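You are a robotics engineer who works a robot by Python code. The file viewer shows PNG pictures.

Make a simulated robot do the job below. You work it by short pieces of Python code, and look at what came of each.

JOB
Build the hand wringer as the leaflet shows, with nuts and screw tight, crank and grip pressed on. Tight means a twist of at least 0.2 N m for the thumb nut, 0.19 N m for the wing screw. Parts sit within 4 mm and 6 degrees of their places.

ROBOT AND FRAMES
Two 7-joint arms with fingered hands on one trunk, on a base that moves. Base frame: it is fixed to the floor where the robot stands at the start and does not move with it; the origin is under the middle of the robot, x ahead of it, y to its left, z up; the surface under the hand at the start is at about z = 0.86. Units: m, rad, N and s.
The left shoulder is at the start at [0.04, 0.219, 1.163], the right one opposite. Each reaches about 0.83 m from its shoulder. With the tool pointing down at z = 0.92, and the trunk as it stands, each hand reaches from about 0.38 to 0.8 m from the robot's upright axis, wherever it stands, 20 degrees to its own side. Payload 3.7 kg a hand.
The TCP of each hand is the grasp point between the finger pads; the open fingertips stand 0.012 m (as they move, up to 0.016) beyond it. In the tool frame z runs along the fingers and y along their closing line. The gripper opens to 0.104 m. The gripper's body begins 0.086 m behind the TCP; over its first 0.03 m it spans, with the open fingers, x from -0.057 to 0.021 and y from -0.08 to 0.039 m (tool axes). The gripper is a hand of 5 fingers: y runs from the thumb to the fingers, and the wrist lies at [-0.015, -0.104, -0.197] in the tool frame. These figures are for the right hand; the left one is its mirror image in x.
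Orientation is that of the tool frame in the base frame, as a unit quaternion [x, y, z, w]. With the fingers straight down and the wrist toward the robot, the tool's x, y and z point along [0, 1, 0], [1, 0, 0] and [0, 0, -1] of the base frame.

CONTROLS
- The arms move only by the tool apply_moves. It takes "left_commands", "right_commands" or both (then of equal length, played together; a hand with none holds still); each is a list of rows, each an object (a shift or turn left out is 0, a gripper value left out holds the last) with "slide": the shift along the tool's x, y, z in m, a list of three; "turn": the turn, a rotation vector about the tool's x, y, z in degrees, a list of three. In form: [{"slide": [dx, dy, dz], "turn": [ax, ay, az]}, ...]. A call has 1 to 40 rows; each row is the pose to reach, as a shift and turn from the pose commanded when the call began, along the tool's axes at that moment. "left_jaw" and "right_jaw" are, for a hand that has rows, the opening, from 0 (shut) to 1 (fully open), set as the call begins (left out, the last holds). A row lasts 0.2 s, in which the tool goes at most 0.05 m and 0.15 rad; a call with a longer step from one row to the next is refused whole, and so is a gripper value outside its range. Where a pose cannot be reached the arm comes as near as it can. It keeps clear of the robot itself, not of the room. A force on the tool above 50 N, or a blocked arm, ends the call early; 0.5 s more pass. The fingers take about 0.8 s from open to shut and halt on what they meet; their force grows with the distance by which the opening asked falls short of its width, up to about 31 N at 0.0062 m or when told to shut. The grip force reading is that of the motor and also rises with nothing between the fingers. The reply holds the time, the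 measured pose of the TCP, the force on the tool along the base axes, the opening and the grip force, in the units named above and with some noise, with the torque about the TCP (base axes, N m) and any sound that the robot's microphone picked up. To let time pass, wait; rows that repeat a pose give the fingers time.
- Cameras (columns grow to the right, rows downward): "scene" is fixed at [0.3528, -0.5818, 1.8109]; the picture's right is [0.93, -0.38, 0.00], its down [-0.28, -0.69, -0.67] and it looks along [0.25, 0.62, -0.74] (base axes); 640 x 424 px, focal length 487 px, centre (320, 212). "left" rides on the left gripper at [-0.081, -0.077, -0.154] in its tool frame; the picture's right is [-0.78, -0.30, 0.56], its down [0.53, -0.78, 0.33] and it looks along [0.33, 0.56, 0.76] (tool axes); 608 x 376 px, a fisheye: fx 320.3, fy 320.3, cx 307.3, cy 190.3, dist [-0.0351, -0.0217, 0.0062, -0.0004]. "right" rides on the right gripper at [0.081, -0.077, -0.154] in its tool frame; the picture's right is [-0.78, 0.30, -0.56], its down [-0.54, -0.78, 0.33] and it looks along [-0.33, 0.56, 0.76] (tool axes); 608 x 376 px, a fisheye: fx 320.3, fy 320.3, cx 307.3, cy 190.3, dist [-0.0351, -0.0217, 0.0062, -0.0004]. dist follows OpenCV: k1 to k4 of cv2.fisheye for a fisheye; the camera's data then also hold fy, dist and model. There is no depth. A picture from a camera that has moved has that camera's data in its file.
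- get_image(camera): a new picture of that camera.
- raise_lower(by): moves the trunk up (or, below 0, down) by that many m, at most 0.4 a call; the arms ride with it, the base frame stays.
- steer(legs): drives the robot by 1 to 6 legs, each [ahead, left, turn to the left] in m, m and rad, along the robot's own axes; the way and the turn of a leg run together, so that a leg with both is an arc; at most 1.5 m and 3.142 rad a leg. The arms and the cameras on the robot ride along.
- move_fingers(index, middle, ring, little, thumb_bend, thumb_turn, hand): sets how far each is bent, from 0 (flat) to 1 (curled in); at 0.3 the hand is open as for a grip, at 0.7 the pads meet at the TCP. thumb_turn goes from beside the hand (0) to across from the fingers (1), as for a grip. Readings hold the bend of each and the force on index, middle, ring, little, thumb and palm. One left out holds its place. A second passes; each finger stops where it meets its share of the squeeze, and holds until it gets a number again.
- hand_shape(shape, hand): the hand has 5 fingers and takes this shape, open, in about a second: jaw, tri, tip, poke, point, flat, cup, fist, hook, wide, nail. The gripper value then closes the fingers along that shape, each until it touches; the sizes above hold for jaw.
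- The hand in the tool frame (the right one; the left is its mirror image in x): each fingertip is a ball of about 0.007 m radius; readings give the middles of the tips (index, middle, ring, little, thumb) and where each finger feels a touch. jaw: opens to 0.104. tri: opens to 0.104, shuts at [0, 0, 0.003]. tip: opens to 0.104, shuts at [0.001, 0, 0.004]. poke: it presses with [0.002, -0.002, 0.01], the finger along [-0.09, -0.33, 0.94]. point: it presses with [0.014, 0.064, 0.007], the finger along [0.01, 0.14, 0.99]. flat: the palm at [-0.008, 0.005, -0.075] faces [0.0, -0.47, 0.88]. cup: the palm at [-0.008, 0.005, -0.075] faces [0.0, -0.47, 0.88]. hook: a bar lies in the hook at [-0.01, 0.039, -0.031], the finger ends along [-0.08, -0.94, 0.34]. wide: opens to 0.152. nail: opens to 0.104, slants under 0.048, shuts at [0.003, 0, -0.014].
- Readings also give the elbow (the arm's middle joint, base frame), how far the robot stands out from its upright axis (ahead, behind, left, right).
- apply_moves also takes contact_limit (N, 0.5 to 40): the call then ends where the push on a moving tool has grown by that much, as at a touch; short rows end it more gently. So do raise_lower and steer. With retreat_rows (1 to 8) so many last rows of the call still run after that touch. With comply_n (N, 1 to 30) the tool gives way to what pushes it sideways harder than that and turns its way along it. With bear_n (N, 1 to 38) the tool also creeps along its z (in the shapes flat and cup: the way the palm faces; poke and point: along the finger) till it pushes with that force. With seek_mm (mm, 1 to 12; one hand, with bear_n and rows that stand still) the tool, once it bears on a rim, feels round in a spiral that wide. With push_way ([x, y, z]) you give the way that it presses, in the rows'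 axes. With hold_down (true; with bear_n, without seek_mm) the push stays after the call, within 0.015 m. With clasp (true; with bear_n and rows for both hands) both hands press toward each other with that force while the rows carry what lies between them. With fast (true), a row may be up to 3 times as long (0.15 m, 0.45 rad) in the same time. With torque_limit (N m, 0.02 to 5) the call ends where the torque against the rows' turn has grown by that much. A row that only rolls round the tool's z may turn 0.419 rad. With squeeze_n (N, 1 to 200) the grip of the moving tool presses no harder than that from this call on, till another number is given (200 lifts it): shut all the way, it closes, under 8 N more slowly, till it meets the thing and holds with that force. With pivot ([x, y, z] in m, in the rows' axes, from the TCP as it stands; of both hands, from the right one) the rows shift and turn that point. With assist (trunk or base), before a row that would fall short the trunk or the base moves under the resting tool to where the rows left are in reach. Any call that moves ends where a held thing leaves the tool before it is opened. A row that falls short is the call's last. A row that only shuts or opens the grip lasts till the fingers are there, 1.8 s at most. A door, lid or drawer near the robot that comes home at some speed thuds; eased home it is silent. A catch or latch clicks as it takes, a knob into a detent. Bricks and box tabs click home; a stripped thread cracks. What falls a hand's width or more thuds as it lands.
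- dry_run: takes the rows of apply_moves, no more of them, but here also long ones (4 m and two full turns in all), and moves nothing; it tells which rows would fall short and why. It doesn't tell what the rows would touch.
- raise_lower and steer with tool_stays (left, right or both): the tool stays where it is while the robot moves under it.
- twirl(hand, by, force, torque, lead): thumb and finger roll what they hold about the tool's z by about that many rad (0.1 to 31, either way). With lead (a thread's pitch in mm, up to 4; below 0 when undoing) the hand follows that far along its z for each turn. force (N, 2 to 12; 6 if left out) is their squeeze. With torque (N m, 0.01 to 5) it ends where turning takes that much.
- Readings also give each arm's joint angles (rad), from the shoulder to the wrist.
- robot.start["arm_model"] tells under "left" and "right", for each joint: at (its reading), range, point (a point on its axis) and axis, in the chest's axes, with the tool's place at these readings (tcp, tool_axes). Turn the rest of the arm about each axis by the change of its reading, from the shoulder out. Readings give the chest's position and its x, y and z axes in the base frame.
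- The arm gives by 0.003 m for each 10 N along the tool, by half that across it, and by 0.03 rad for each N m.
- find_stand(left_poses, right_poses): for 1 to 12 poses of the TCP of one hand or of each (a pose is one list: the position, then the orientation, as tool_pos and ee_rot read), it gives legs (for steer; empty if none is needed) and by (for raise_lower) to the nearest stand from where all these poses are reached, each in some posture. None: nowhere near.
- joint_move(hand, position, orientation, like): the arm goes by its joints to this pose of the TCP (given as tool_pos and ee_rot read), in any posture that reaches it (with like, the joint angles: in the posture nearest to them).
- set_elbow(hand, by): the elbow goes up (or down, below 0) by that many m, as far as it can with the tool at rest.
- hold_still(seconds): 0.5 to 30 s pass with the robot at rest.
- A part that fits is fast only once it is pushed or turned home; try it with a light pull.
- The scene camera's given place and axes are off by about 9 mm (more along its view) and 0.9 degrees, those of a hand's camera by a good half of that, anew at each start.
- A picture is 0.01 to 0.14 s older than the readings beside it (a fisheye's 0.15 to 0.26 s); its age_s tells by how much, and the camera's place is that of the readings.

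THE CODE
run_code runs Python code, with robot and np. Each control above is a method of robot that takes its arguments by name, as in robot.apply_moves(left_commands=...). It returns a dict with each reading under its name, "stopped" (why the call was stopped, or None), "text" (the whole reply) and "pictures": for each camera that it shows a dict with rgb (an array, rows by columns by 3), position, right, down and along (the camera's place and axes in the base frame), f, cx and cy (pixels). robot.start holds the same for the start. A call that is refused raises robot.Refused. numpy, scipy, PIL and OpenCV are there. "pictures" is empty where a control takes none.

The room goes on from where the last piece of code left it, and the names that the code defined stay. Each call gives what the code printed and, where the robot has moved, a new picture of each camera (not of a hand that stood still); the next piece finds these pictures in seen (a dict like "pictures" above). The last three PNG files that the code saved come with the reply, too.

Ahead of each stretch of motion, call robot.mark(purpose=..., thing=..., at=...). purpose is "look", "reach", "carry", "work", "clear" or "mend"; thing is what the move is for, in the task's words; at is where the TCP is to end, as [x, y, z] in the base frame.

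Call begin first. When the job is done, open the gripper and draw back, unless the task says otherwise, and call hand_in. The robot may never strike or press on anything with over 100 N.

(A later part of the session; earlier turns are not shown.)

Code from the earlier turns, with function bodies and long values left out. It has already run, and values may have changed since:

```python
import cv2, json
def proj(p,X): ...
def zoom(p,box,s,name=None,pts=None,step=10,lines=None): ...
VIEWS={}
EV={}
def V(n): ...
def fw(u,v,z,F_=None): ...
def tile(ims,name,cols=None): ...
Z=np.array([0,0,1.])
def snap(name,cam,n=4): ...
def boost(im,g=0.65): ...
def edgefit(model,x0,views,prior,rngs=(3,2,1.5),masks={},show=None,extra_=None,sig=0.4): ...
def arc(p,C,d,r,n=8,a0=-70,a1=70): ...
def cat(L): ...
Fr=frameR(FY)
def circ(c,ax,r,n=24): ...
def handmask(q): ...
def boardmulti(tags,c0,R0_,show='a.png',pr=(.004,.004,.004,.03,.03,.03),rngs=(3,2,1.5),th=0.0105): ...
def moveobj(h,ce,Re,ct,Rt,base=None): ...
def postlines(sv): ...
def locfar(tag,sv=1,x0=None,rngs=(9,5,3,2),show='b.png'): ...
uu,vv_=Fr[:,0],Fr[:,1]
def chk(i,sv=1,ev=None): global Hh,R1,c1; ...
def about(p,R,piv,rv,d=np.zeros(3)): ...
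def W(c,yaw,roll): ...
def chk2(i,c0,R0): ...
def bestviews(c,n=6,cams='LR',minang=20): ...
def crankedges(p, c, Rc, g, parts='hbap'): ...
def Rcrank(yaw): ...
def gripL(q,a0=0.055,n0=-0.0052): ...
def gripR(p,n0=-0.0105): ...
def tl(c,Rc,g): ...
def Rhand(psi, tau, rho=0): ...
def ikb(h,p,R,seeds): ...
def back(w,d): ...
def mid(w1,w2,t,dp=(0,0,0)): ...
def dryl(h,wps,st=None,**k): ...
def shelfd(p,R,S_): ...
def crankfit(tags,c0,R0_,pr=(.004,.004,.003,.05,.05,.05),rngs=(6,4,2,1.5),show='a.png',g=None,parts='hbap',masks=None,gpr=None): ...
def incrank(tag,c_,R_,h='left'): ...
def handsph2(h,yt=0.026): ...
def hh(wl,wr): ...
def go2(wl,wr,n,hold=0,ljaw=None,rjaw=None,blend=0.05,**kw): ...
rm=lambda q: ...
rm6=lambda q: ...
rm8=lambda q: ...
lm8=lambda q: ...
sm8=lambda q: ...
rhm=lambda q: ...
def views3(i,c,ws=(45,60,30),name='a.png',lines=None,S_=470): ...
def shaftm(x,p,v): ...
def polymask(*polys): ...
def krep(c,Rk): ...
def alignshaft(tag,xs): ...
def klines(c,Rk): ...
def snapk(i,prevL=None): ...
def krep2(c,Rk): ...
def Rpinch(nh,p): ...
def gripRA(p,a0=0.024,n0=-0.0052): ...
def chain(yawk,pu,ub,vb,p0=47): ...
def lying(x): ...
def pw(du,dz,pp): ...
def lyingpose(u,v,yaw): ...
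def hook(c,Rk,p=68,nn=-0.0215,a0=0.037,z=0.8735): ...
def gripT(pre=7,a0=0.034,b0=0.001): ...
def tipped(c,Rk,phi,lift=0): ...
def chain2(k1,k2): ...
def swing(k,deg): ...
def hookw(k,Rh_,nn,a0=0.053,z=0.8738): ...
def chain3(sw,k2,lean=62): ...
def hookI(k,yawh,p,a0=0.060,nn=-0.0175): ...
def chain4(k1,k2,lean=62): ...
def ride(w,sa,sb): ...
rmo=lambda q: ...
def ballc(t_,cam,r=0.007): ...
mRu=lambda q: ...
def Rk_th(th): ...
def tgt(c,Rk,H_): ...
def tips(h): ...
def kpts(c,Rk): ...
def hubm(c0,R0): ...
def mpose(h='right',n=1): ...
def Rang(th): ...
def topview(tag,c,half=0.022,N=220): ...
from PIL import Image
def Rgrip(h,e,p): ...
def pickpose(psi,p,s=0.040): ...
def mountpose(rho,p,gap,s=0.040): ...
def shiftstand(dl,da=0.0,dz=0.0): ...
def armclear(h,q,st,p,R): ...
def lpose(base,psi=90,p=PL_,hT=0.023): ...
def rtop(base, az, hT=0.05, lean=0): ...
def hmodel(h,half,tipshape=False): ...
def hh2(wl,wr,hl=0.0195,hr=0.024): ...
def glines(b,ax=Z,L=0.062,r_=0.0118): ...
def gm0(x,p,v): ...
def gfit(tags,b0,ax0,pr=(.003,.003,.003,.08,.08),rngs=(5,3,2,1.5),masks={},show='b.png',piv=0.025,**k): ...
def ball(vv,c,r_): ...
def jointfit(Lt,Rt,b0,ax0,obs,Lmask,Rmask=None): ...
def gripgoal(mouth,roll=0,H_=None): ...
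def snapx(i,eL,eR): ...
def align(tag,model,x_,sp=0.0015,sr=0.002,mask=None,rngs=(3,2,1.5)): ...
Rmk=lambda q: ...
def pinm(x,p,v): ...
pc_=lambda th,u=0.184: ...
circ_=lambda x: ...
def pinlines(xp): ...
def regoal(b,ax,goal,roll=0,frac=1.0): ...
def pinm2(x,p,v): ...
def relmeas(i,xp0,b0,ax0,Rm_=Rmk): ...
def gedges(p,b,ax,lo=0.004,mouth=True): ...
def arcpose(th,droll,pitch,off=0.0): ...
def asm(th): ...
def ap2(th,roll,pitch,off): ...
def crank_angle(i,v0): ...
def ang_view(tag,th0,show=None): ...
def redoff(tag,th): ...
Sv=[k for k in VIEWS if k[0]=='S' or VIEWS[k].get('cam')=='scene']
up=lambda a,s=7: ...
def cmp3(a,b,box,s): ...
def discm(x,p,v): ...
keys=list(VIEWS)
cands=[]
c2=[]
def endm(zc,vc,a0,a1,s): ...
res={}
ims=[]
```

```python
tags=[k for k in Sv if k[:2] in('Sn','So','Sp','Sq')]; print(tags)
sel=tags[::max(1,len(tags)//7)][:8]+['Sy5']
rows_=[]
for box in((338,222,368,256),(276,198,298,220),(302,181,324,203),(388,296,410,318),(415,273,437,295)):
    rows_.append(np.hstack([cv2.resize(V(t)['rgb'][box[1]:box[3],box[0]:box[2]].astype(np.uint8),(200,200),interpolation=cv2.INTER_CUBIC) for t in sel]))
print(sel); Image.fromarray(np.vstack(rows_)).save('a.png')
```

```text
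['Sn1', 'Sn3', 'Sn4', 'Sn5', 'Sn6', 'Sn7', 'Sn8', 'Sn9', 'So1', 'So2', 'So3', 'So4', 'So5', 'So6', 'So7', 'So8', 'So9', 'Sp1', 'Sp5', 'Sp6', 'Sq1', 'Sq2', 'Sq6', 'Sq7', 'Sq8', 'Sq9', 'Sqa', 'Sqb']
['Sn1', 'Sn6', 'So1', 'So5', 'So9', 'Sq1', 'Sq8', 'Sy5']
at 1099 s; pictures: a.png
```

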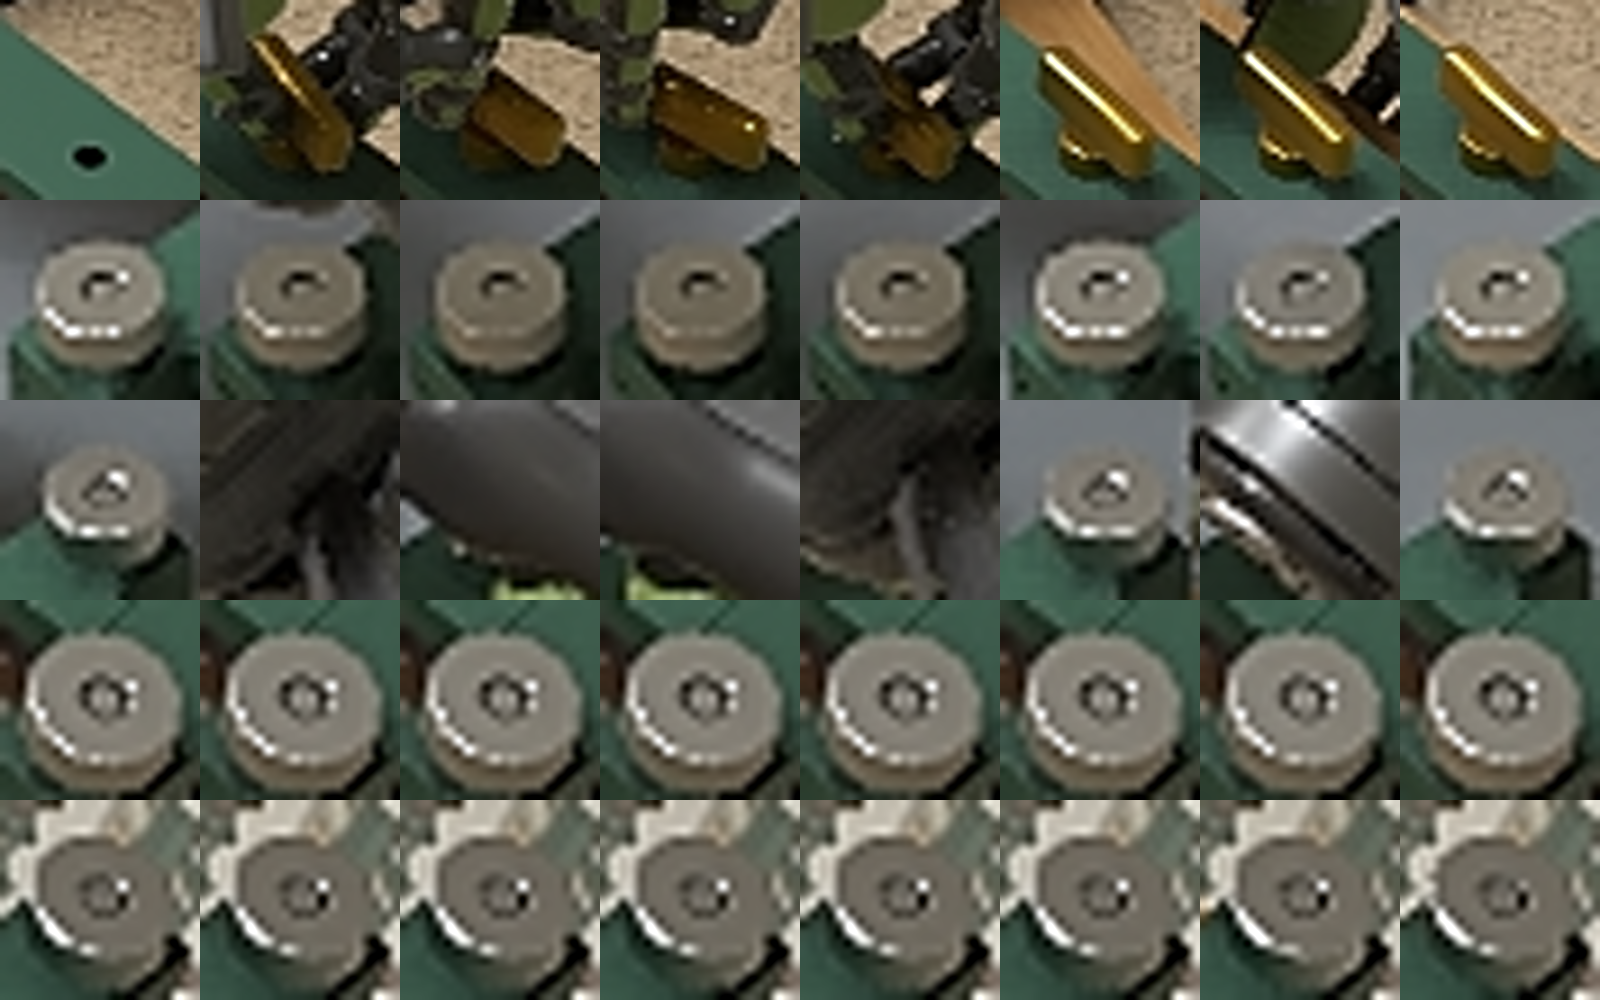

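```python
def wingpos(t):
    img=V(t)['rgb'].astype(float)[222:258,338:370]; R_,G_,B_=img[...,0],img[...,1],img[...,2]
    w_=np.clip(((R_-B_)/(R_+G_+B_+15)-0.22)/0.15,0,1); ys,xs_=np.mgrid[:w_.shape[0],:w_.shape[1]]
    return round(float((w_*xs_).sum()/w_.sum()),2),round(float((w_*ys).sum()/w_.sum()),2),round(float(w_.sum()))
i0=Sv.index('Sp1'); 
sel=[t for t in Sv[i0:]]
N=len(sel); cols=14; tl_=[]
for t in sel:
    im=cv2.resize(V(t)['rgb'][222:256,338:368].astype(np.uint8),(120,136),interpolation=cv2.INTER_CUBIC); cv2.putText(im,t,(2,12),0,0.45,(255,255,0),1); tl_.append(im)
tl_+=[np.zeros_like(tl_[0])]*((-N)%cols)
Image.fromarray(np.vstack([np.hstack(tl_[i:i+cols]) for i in range(0,len(tl_),cols)])).save('a.png')
Image.fromarray(cmp3('Sq1','Sy5',(325,212,385,272),10)).save('b.png')
```

```text
at 1099 s; pictures: a.png, b.png
```

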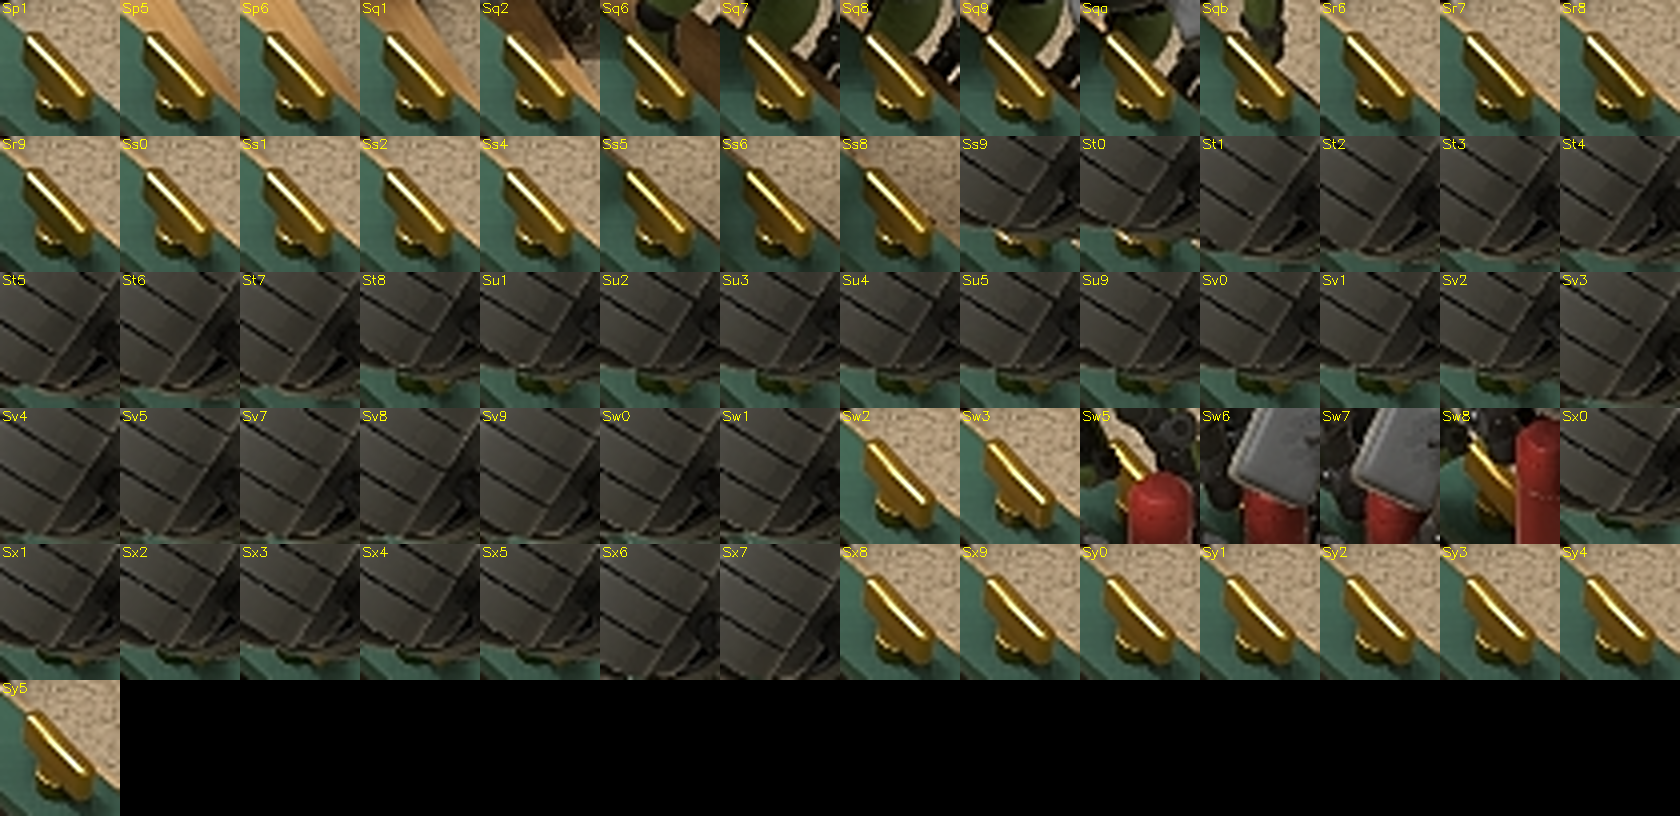

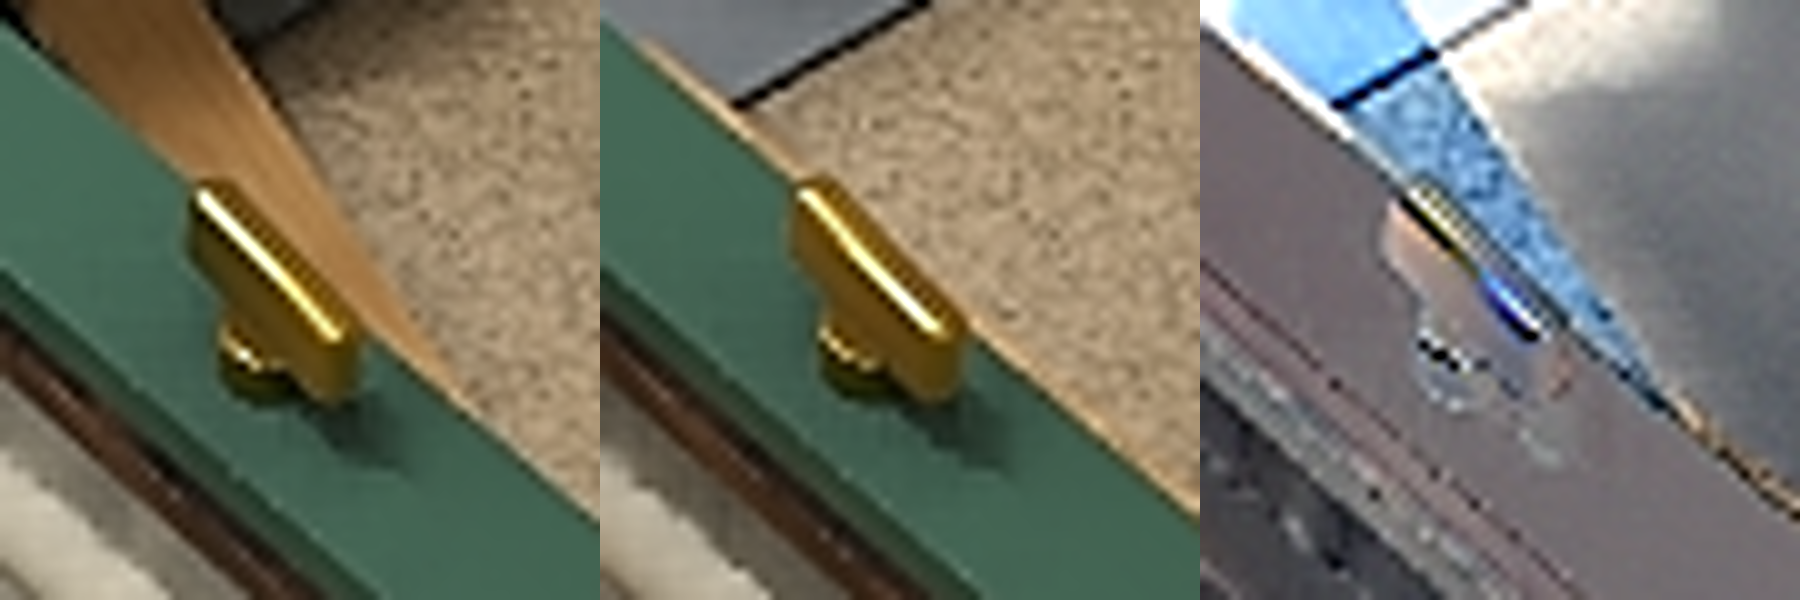

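```python
print([k for k in VIEWS.keys() if k.startswith('S')][-70:])
p=snap('Sz0','scene',12)
print(proj(p,np.array([fw(0,0,1.135),fw(27,0,1.135),fw(-27,0,1.135)])))
Image.fromarray(p['rgb']).resize((1280,848),Image.BICUBIC).save('now.png')
```

```text
['Sp5', 'Sp6', 'Sq1', 'Sq2', 'Sq6', 'Sq7', 'Sq8', 'Sq9', 'Sqa', 'Sqb', 'Sr6', 'Sr7', 'Sr8', 'Sr9', 'Ss0', 'Ss1', 'Ss2', 'Ss4', 'Ss5', 'Ss6', 'Ss8', 'Ss9', 'St0', 'St1', 'St2', 'St3', 'St4', 'St5', 'St6', 'St7', 'St8', 'Su1', 'Su2', 'Su3', 'Su4', 'Su5', 'Su9', 'Sv0', 'Sv1', 'Sv2', 'Sv3', 'Sv4', 'Sv5', 'Sv7', 'Sv8', 'Sv9', 'Sw0', 'Sw1', 'Sw2', 'Sw3', 'Sw5', 'Sw6', 'Sw7', 'Sw8', 'Sx0', 'Sx1', 'Sx2', 'Sx3', 'Sx4', 'Sx5', 'Sx6', 'Sx7', 'Sx8', 'Sx9', 'Sy0', 'Sy1', 'Sy2', 'Sy3', 'Sy4', 'Sy5']
[[ 352.3636  238.5518]
 [-405.0733 -397.8574]
 [-313.0972 -320.5778]]
at 1099 s; pictures: now.png
```

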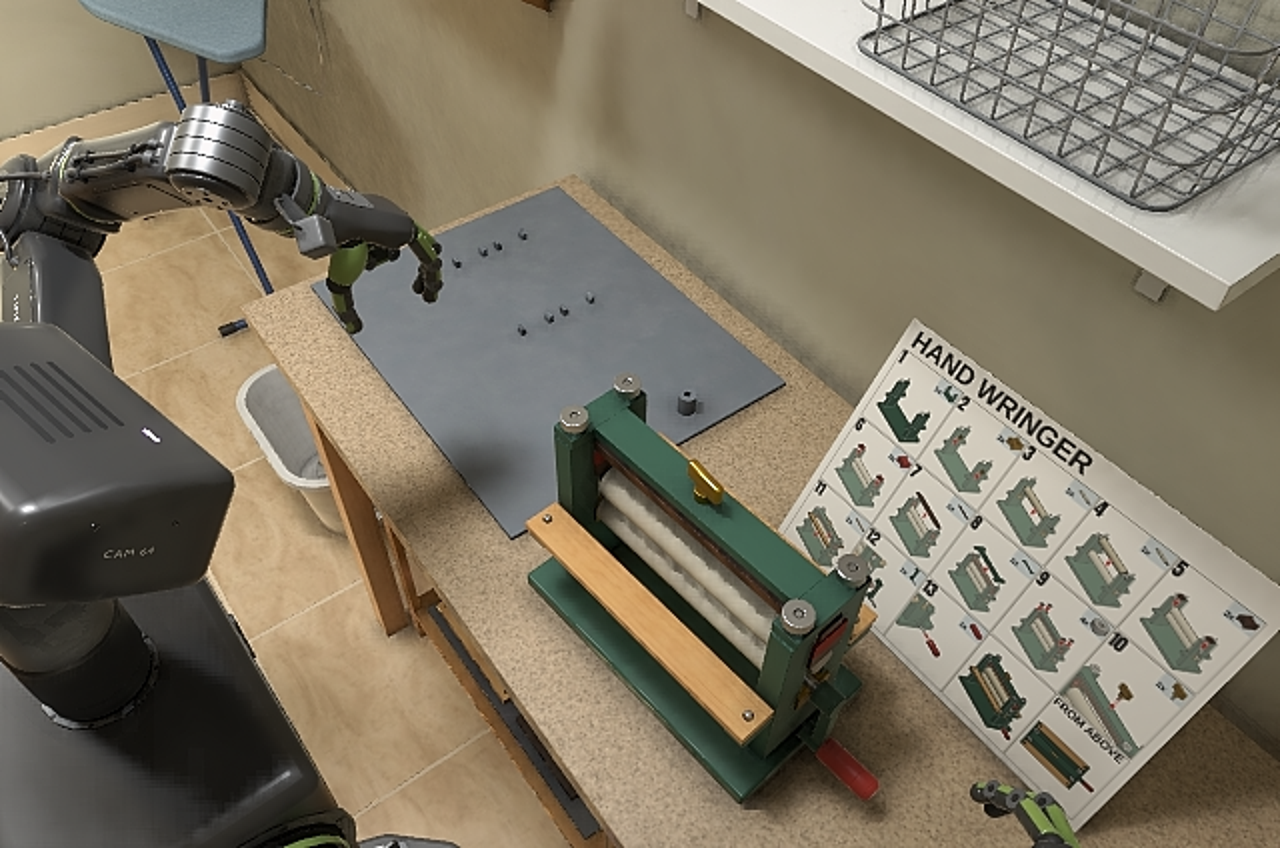

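```python
print([k for k in VIEWS.keys() if k.startswith('S')][-100:-68])
box=(336,222,370,260)
names=['Sp1','Sp5','Sq1','Sq9','Sr6','Ss0','Ss8','Ss9','St0','St4','St8','Su3','Su9','Sv2','Sv5','Sv9','Sw2','Sw8','Sx4','Sy0','Sz0']
ims=[]
for n in names:
    if n not in VIEWS: continue
    im=up(VIEWS[n]['rgb'][box[1]:box[3],box[0]:box[2]].astype(float),6).copy()
    cv2.putText(im,n,(3,14),0,0.5,(255,255,255),1); ims.append(im)
tile(ims,'w.png',7)
def wingfit(n):
    a=VIEWS[n]['rgb'][box[1]:box[3],box[0]:box[2]].astype(float)
    m=np.clip(((a[...,0]-a[...,2])/(a.sum(-1)+30)-0.10)/0.2,0,1)
    yy,xx=np.mgrid[:m.shape[0],:m.shape[1]]
    w=m.sum(); cx=(m*xx).sum()/w; cy=(m*yy).sum()/w
    C=np.array([[(m*(xx-cx)**2).sum(),(m*(xx-cx)*(yy-cy)).sum()],[(m*(xx-cx)*(yy-cy)).sum(),(m*(yy-cy)**2).sum()]])/w
    e,v=np.linalg.eigh(C)
    return round(w,1),round(cx+box[0],2),round(cy+box[1],2),round(np.degrees(np.arctan2(v[1,1],v[0,1]))%180,1)
for n in names:
    if n in VIEWS: print(n,wingfit(n))
```

```text
['Sk7', 'Sk8', 'Sk9', 'Sk9b', 'Sl1', 'Sm1', 'Sm3', 'Sm4', 'Sm5', 'Sm6', 'Sm7', 'Sn1', 'Sn3', 'Sn4', 'Sn5', 'Sn6', 'Sn7', 'Sn8', 'Sn9', 'So1', 'So2', 'So3', 'So4', 'So5', 'So6', 'So7', 'So8', 'So9', 'Sp1', 'Sp5', 'Sp6', 'Sq1']
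Sp1 (np.float64(233.0), np.float64(352.27), np.float64(241.25), np.float64(98.3))
Sp5 (np.float64(378.3), np.float64(352.69), np.float64(237.67), np.float64(67.2))
Sq1 (np.float64(388.8), np.float64(352.55), np.float64(237.18), np.float64(67.5))
Sq9 (np.float64(386.6), np.float64(353.19), np.float64(238.05), np.float64(57.6))
Sr6 (np.float64(249.4), np.float64(352.45), np.float64(240.6), np.float64(66.2))
Ss0 (np.float64(254.3), np.float64(352.29), np.float64(241.02), np.float64(77.9))
Ss8 (np.float64(297.8), np.float64(352.86), np.float64(240.26), np.float64(96.8))
Ss9 (np.float64(65.1), np.float64(350.93), np.float64(248.75), np.float64(161.4))
St0 (np.float64(64.5), np.float64(351.08), np.float64(248.8), np.float64(161.5))
St4 (np.float64(21.8), np.float64(346.97), np.float64(251.12), np.float64(154.2))
St8 (np.float64(29.9), np.float64(350.0), np.float64(249.66), np.float64(151.1))
Su3 (np.float64(26.8), np.float64(348.52), np.float64(249.8), np.float64(146.6))
Su9 (np.float64(27.2), np.float64(348.33), np.float64(249.71), np.float64(147.3))
Sv2 (np.float64(30.0), np.float64(349.56), np.float64(249.55), np.float64(149.7))
Sv5 (np.float64(20.1), np.float64(343.16), np.float64(252.72), np.float64(151.7))
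Sv9 (np.float64(22.1), np.float64(344.01), np.float64(254.48), np.float64(158.9))
Sw2 (np.float64(261.4), np.float64(352.07), np.float64(241.1), np.float64(92.3))
Sw8 (np.float64(654.3), np.float64(358.88), np.float64(241.35), np.float64(77.6))
Sx4 (np.float64(27.8), np.float64(344.82), np.float64(251.26), np.float64(142.5))
Sy0 (np.float64(257.0), np.float64(352.13), np.float64(241.02), np.float64(86.5))
Sz0 (np.float64(255.2), np.float64(352.29), np.float64(240.91), np.float64(80.3))
at 1099 s; pictures: w.png
```

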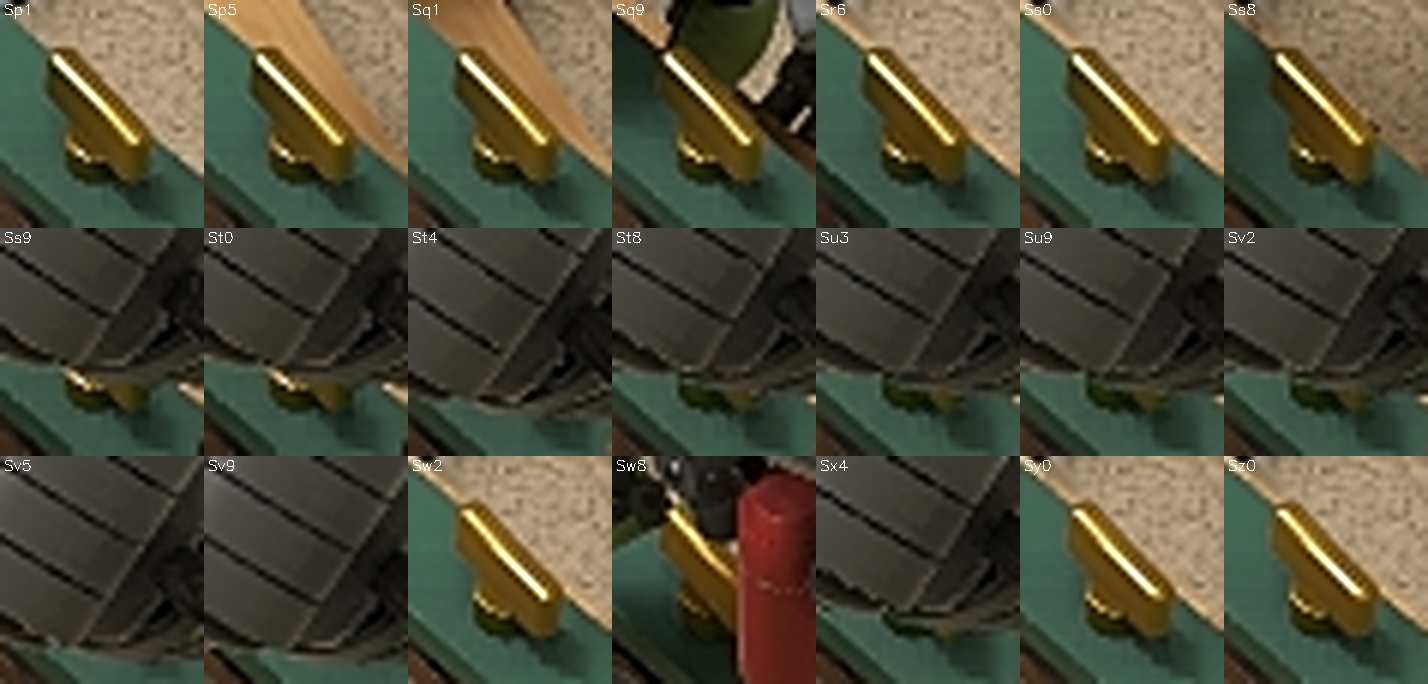

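```python
keys=list(VIEWS.keys()); i0=keys.index('Sp1')
W0=fw(0,0,1.13)
ims=[];lab=[]
for n in keys[i0-6:]:
    if n[0] not in 'LR': continue
    p=V(n)
    d=W0-np.array(p['position']); 
    if d@np.array(p['along'])/np.linalg.norm(d)<0.3: continue
    q=proj(p,W0[None])[0]
    if not(-10<q[0]<618 and -10<q[1]<386): continue
    r=max(20,int(320*0.045/np.linalg.norm(d)))
    im=zoom(p,(q[0]-r,q[1]-r,q[0]+r,q[1]+r),80/r,step=0)
    im=cv2.resize(im,(160,160)); cv2.putText(im,n,(3,14),0,0.5,(255,255,255),1); ims.append(im); lab.append(n)
print(lab)
tile(ims[:54],'w.png',9)
if len(ims)>54: tile(ims[54:108],'w2.png',9)
Image.fromarray(cmp3('Ss0','Sz0',(334,220,372,262),12)).save('w3.png')
```

```text
['Ro8', 'Lo9', 'Ro9', 'Rp1', 'Lp5', 'Rp5', 'Lp6', 'Rp6', 'Rq1', 'Rq2', 'Rq6', 'Rq7', 'Rq8', 'Rq9', 'Rqa', 'Rqb', 'Lr6', 'Rr6', 'Lr7', 'Rr7', 'Lr8', 'Rr8', 'Lr9', 'Rr9', 'Rs0', 'Rs1', 'Rs2', 'Rs4', 'Ls5', 'Rs5', 'Ls6', 'Rs6', 'Rs7', 'Ls7', 'Rs8', 'Ls8', 'Ls9', 'Rs9', 'Lt0', 'Rt0', 'Lt1', 'Rt1', 'Lt2', 'Lt3', 'Lt4', 'Lt5', 'Lt6', 'Lt7', 'Lt8', 'Lt9', 'Lu0', 'Lu1', 'Lu2', 'Lu3', 'Lu4', 'Lu5', 'Lu9', 'Ru9', 'Lv0', 'Rv0', 'Lv1', 'Rv1', 'Lv2', 'Rv2', 'Lv3', 'Rv3', 'Lv4', 'Rv4', 'Lv5', 'Rv5', 'Rv6', 'Lv7', 'Rv7', 'Lv8', 'Rv8', 'Rv9', 'Lv9', 'Lw0', 'Rw0', 'Lw1', 'Rw1', 'Lw5', 'Rw5', 'Lw6', 'Rw6', 'Lw7', 'Rw7', 'Lw8', 'Rw8', 'Lx0', 'Rx0', 'Lx1', 'Rx1', 'Lx2', 'Rx2', 'Lx3', 'Rx3', 'Lx4', 'Rx4', 'Lx5', 'Rx5', 'Lx6', 'Rx6', 'Lx7', 'Rx7', 'Rx8', 'Rx9', 'Ry0', 'Ry2', 'Ry3', 'Ry4', 'Ry5']
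at 1099 s; pictures: w.png, w2.png, w3.png
```

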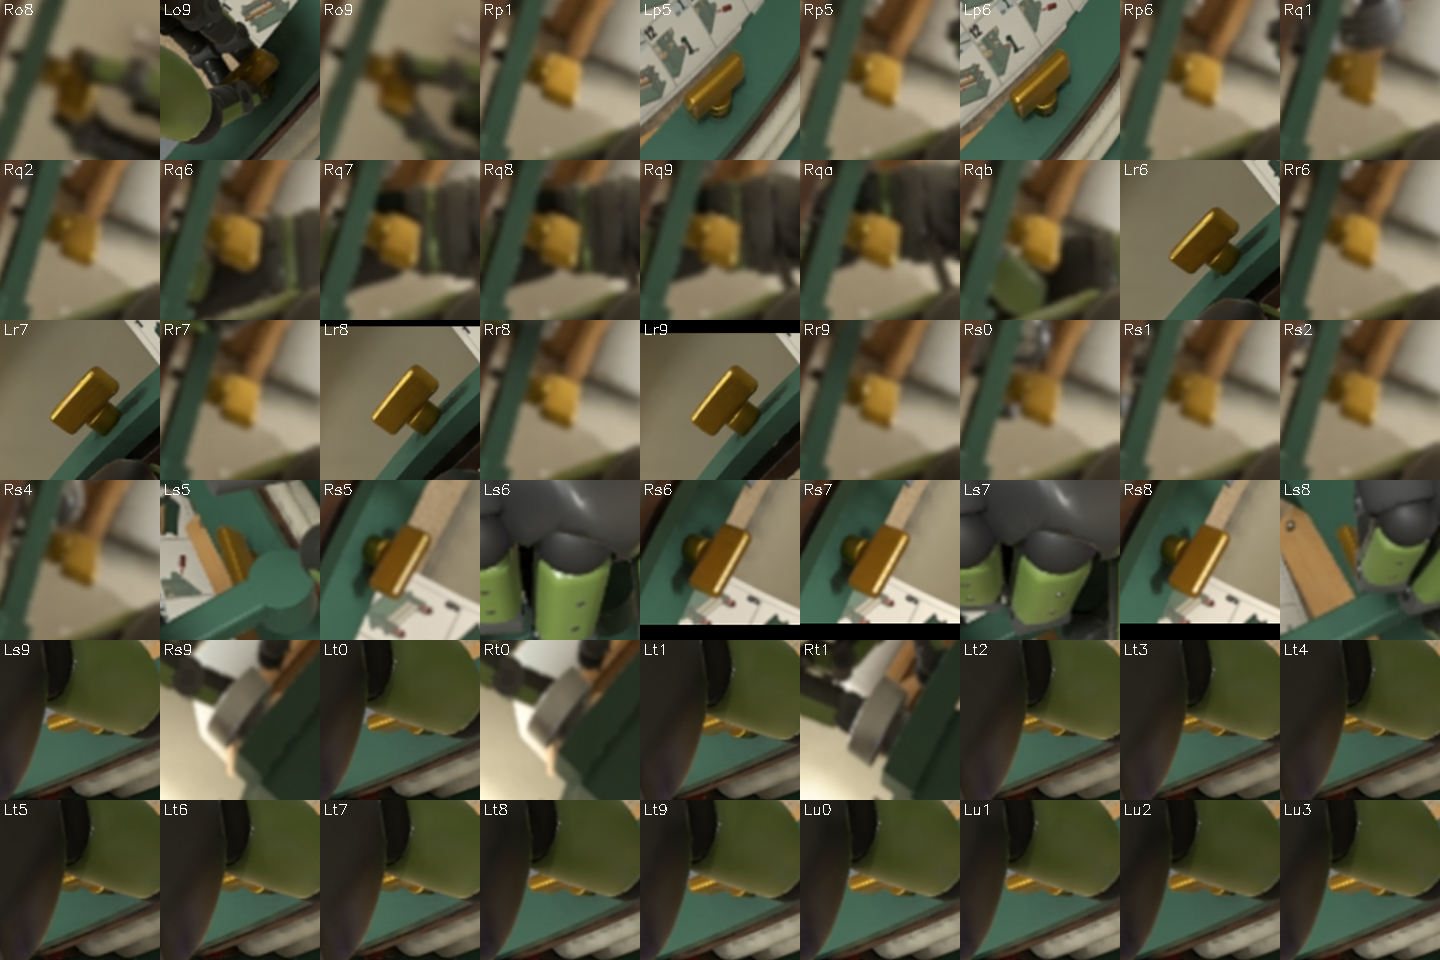

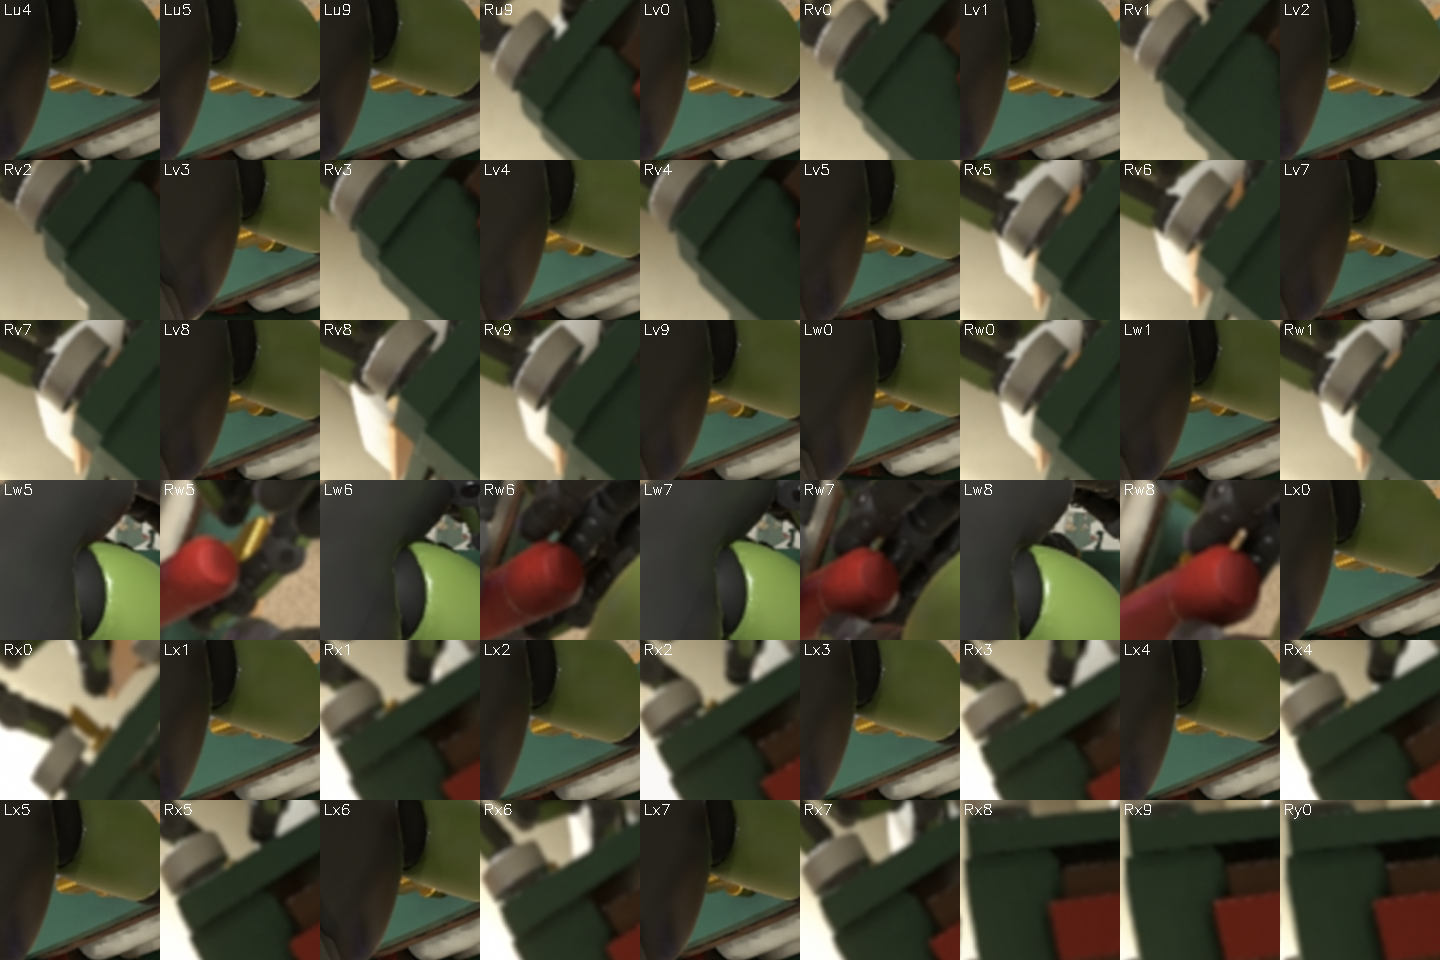

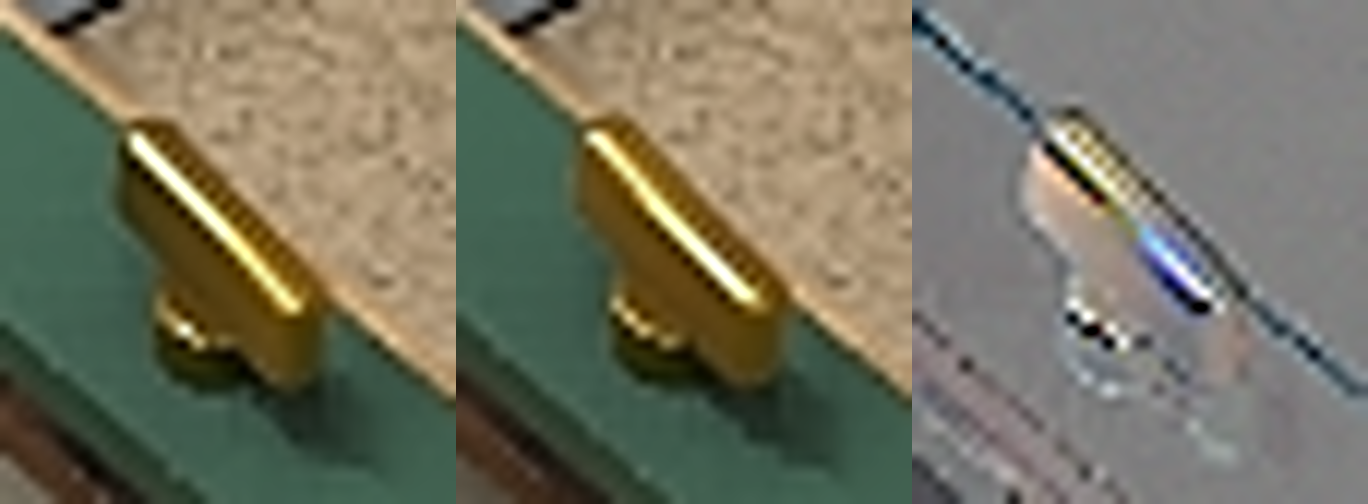

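```python
def ecc(a,b,box,mode=cv2.MOTION_TRANSLATION):
    A=cv2.cvtColor(np.clip(VIEWS[a]['rgb'],0,255).astype(np.uint8),cv2.COLOR_RGB2GRAY).astype(np.float32)
    B=cv2.cvtColor(np.clip(VIEWS[b]['rgb'],0,255).astype(np.uint8),cv2.COLOR_RGB2GRAY).astype(np.float32)
    x0,y0,x1,y1=box
    w=np.float32([[1,0,x0],[0,1,y0]])
    try:
        c,w=cv2.findTransformECC(A[y0:y1,x0:x1],B,w,mode,(3,200,1e-6),None,1)
        return round(c,3),np.round(w[:,2]-[x0,y0],2),round(float(np.degrees(np.arctan2(w[1,0],w[0,0]))),2)
    except Exception as e: return 'fail'
for nm,bx in dict(wing=(342,228,364,254),nutLF=(278,201,295,218),nutLB=(305,185,323,201),nutRF=(388,297,410,319),nutRB=(416,275,436,294),boardL=(263,250,285,270),boardR=(364,348,388,372),baseL=(262,280,282,298),baseR=(360,385,385,405),peg=(336,192,352,210),leaflet=(455,165,545,235)).items():
    print(nm,ecc('Ss0','Sz0',bx),ecc('Sr6','Sz0',bx))
Image.fromarray(cmp3('Ss0','Sz0',(255,180,445,410),2.6)).save('w3.png')
```

```text
wing (0.935, array([ 0.18, -0.29]), 0.0) (0.938, array([ 0.17, -0.26]), 0.0)
nutLF (0.975, array([-0.02,  0.02]), 0.0) (0.983, array([-0.02,  0.04]), 0.0)
nutLB (0.973, array([-0.03, -0.13]), 0.0) (0.984, array([ 0.02, -0.08]), 0.0)
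nutRF (0.99, array([-0.02, -0.03]), 0.0) (0.985, array([-0.  , -0.01]), 0.0)
nutRB (0.99, array([ 0.03, -0.01]), 0.0) (0.987, array([-0.01,  0.03]), 0.0)
boardL (0.995, array([-0.03, -0.04]), 0.0) (0.214, array([2.16, 0.08]), 0.0)
boardR (0.998, array([-0.03,  0.01]), 0.0) (0.907, array([2.77, 1.79]), 0.0)
baseL (0.998, array([-0.02,  0.  ]), 0.0) (0.45, array([1.95, 1.84]), 0.0)
baseR (0.998, array([-0.  ,  0.03]), 0.0) (0.951, array([-0.06,  0.13]), 0.0)
peg (0.994, array([0.03, 0.  ]), 0.0) (1.0, array([-0.02,  0.01]), 0.0)
leaflet (1.0, array([-0.,  0.]), 0.0) (1.0, array([ 0., -0.]), 0.0)
at 1099 s; pictures: w3.png
```

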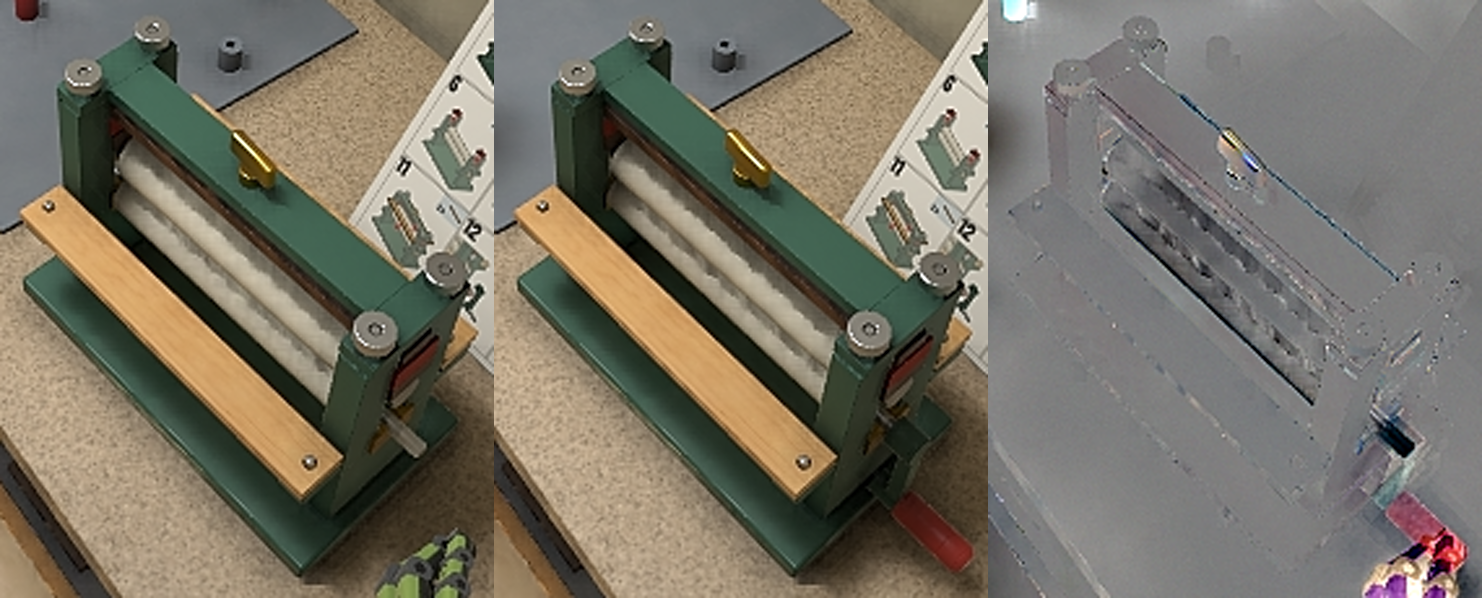

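```python
from scipy.ndimage import map_coordinates
def edge(n,p0,p1,ch=None,w=2.0,k=14):
    a=VIEWS[n]['rgb'].astype(float); g=a@[.299,.587,.114] if ch is None else a[...,ch]
    p0=np.array(p0,float);p1=np.array(p1,float); d=(p1-p0)/np.linalg.norm(p1-p0); nrm=np.array([d[1],-d[0]])
    s=np.linspace(0,np.linalg.norm(p1-p0),k); t=np.linspace(-w,w,41); out=[]
    for si in s:
        P=p0+si*d+t[:,None]*nrm
        v=map_coordinates(g,[P[:,1],P[:,0]],order=3)
        dv=np.gradient(v); j=np.argmax(dv[3:-3])+3
        ww=np.clip(dv[max(0,j-6):j+7],0,None); out.append((t[max(0,j-6):j+7]*ww).sum()/ww.sum())
    c=np.polyfit(s-s.mean(),out,1)
    return round(c[1],2),round(np.degrees(c[0]),2),round(np.std(out-np.polyval(c,s-s.mean())),2)
for n in ['Sp1','Sr6','Sr7','Sr8','Sr9','Ss0','Ss1','Ss2','Sw2','Sw3','Sy0','Sy3','Sy4','Sy5','Sz0']:
    print(n,edge(n,(349.3,230.6),(359.3,241.4)))
tile([zoom(V(n),(338,224,368,258),18,step=5) for n in ('Ss0','Sz0')],'w3.png')
```

```text
Sp1 (np.float64(-0.36), np.float64(0.64), np.float64(0.05))
Sr6 (np.float64(-0.36), np.float64(0.77), np.float64(0.05))
Sr7 (np.float64(-0.36), np.float64(0.79), np.float64(0.05))
Sr8 (np.float64(-0.4), np.float64(0.8), np.float64(0.04))
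Sr9 (np.float64(-0.36), np.float64(0.79), np.float64(0.05))
Ss0 (np.float64(-0.35), np.float64(0.77), np.float64(0.05))
Ss1 (np.float64(-0.35), np.float64(0.76), np.float64(0.05))
Ss2 (np.float64(-0.35), np.float64(0.87), np.float64(0.05))
Sw2 (np.float64(0.01), np.float64(0.42), np.float64(0.06))
Sw3 (np.float64(0.01), np.float64(0.44), np.float64(0.06))
Sy0 (np.float64(-0.03), np.float64(0.46), np.float64(0.06))
Sy3 (np.float64(-0.03), np.float64(0.47), np.float64(0.06))
Sy4 (np.float64(-0.03), np.float64(0.48), np.float64(0.06))
Sy5 (np.float64(-0.03), np.float64(0.47), np.float64(0.06))
Sz0 (np.float64(-0.03), np.float64(0.47), np.float64(0.06))
at 1099 s; pictures: w3.png
```

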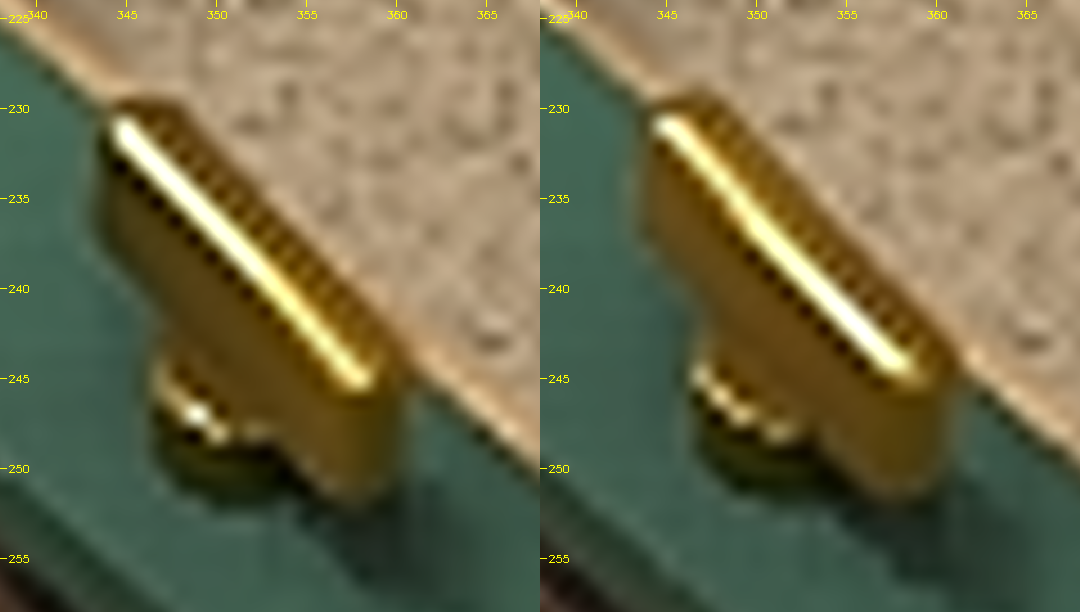

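Request:
hand_in()

```text
Handed in.
```

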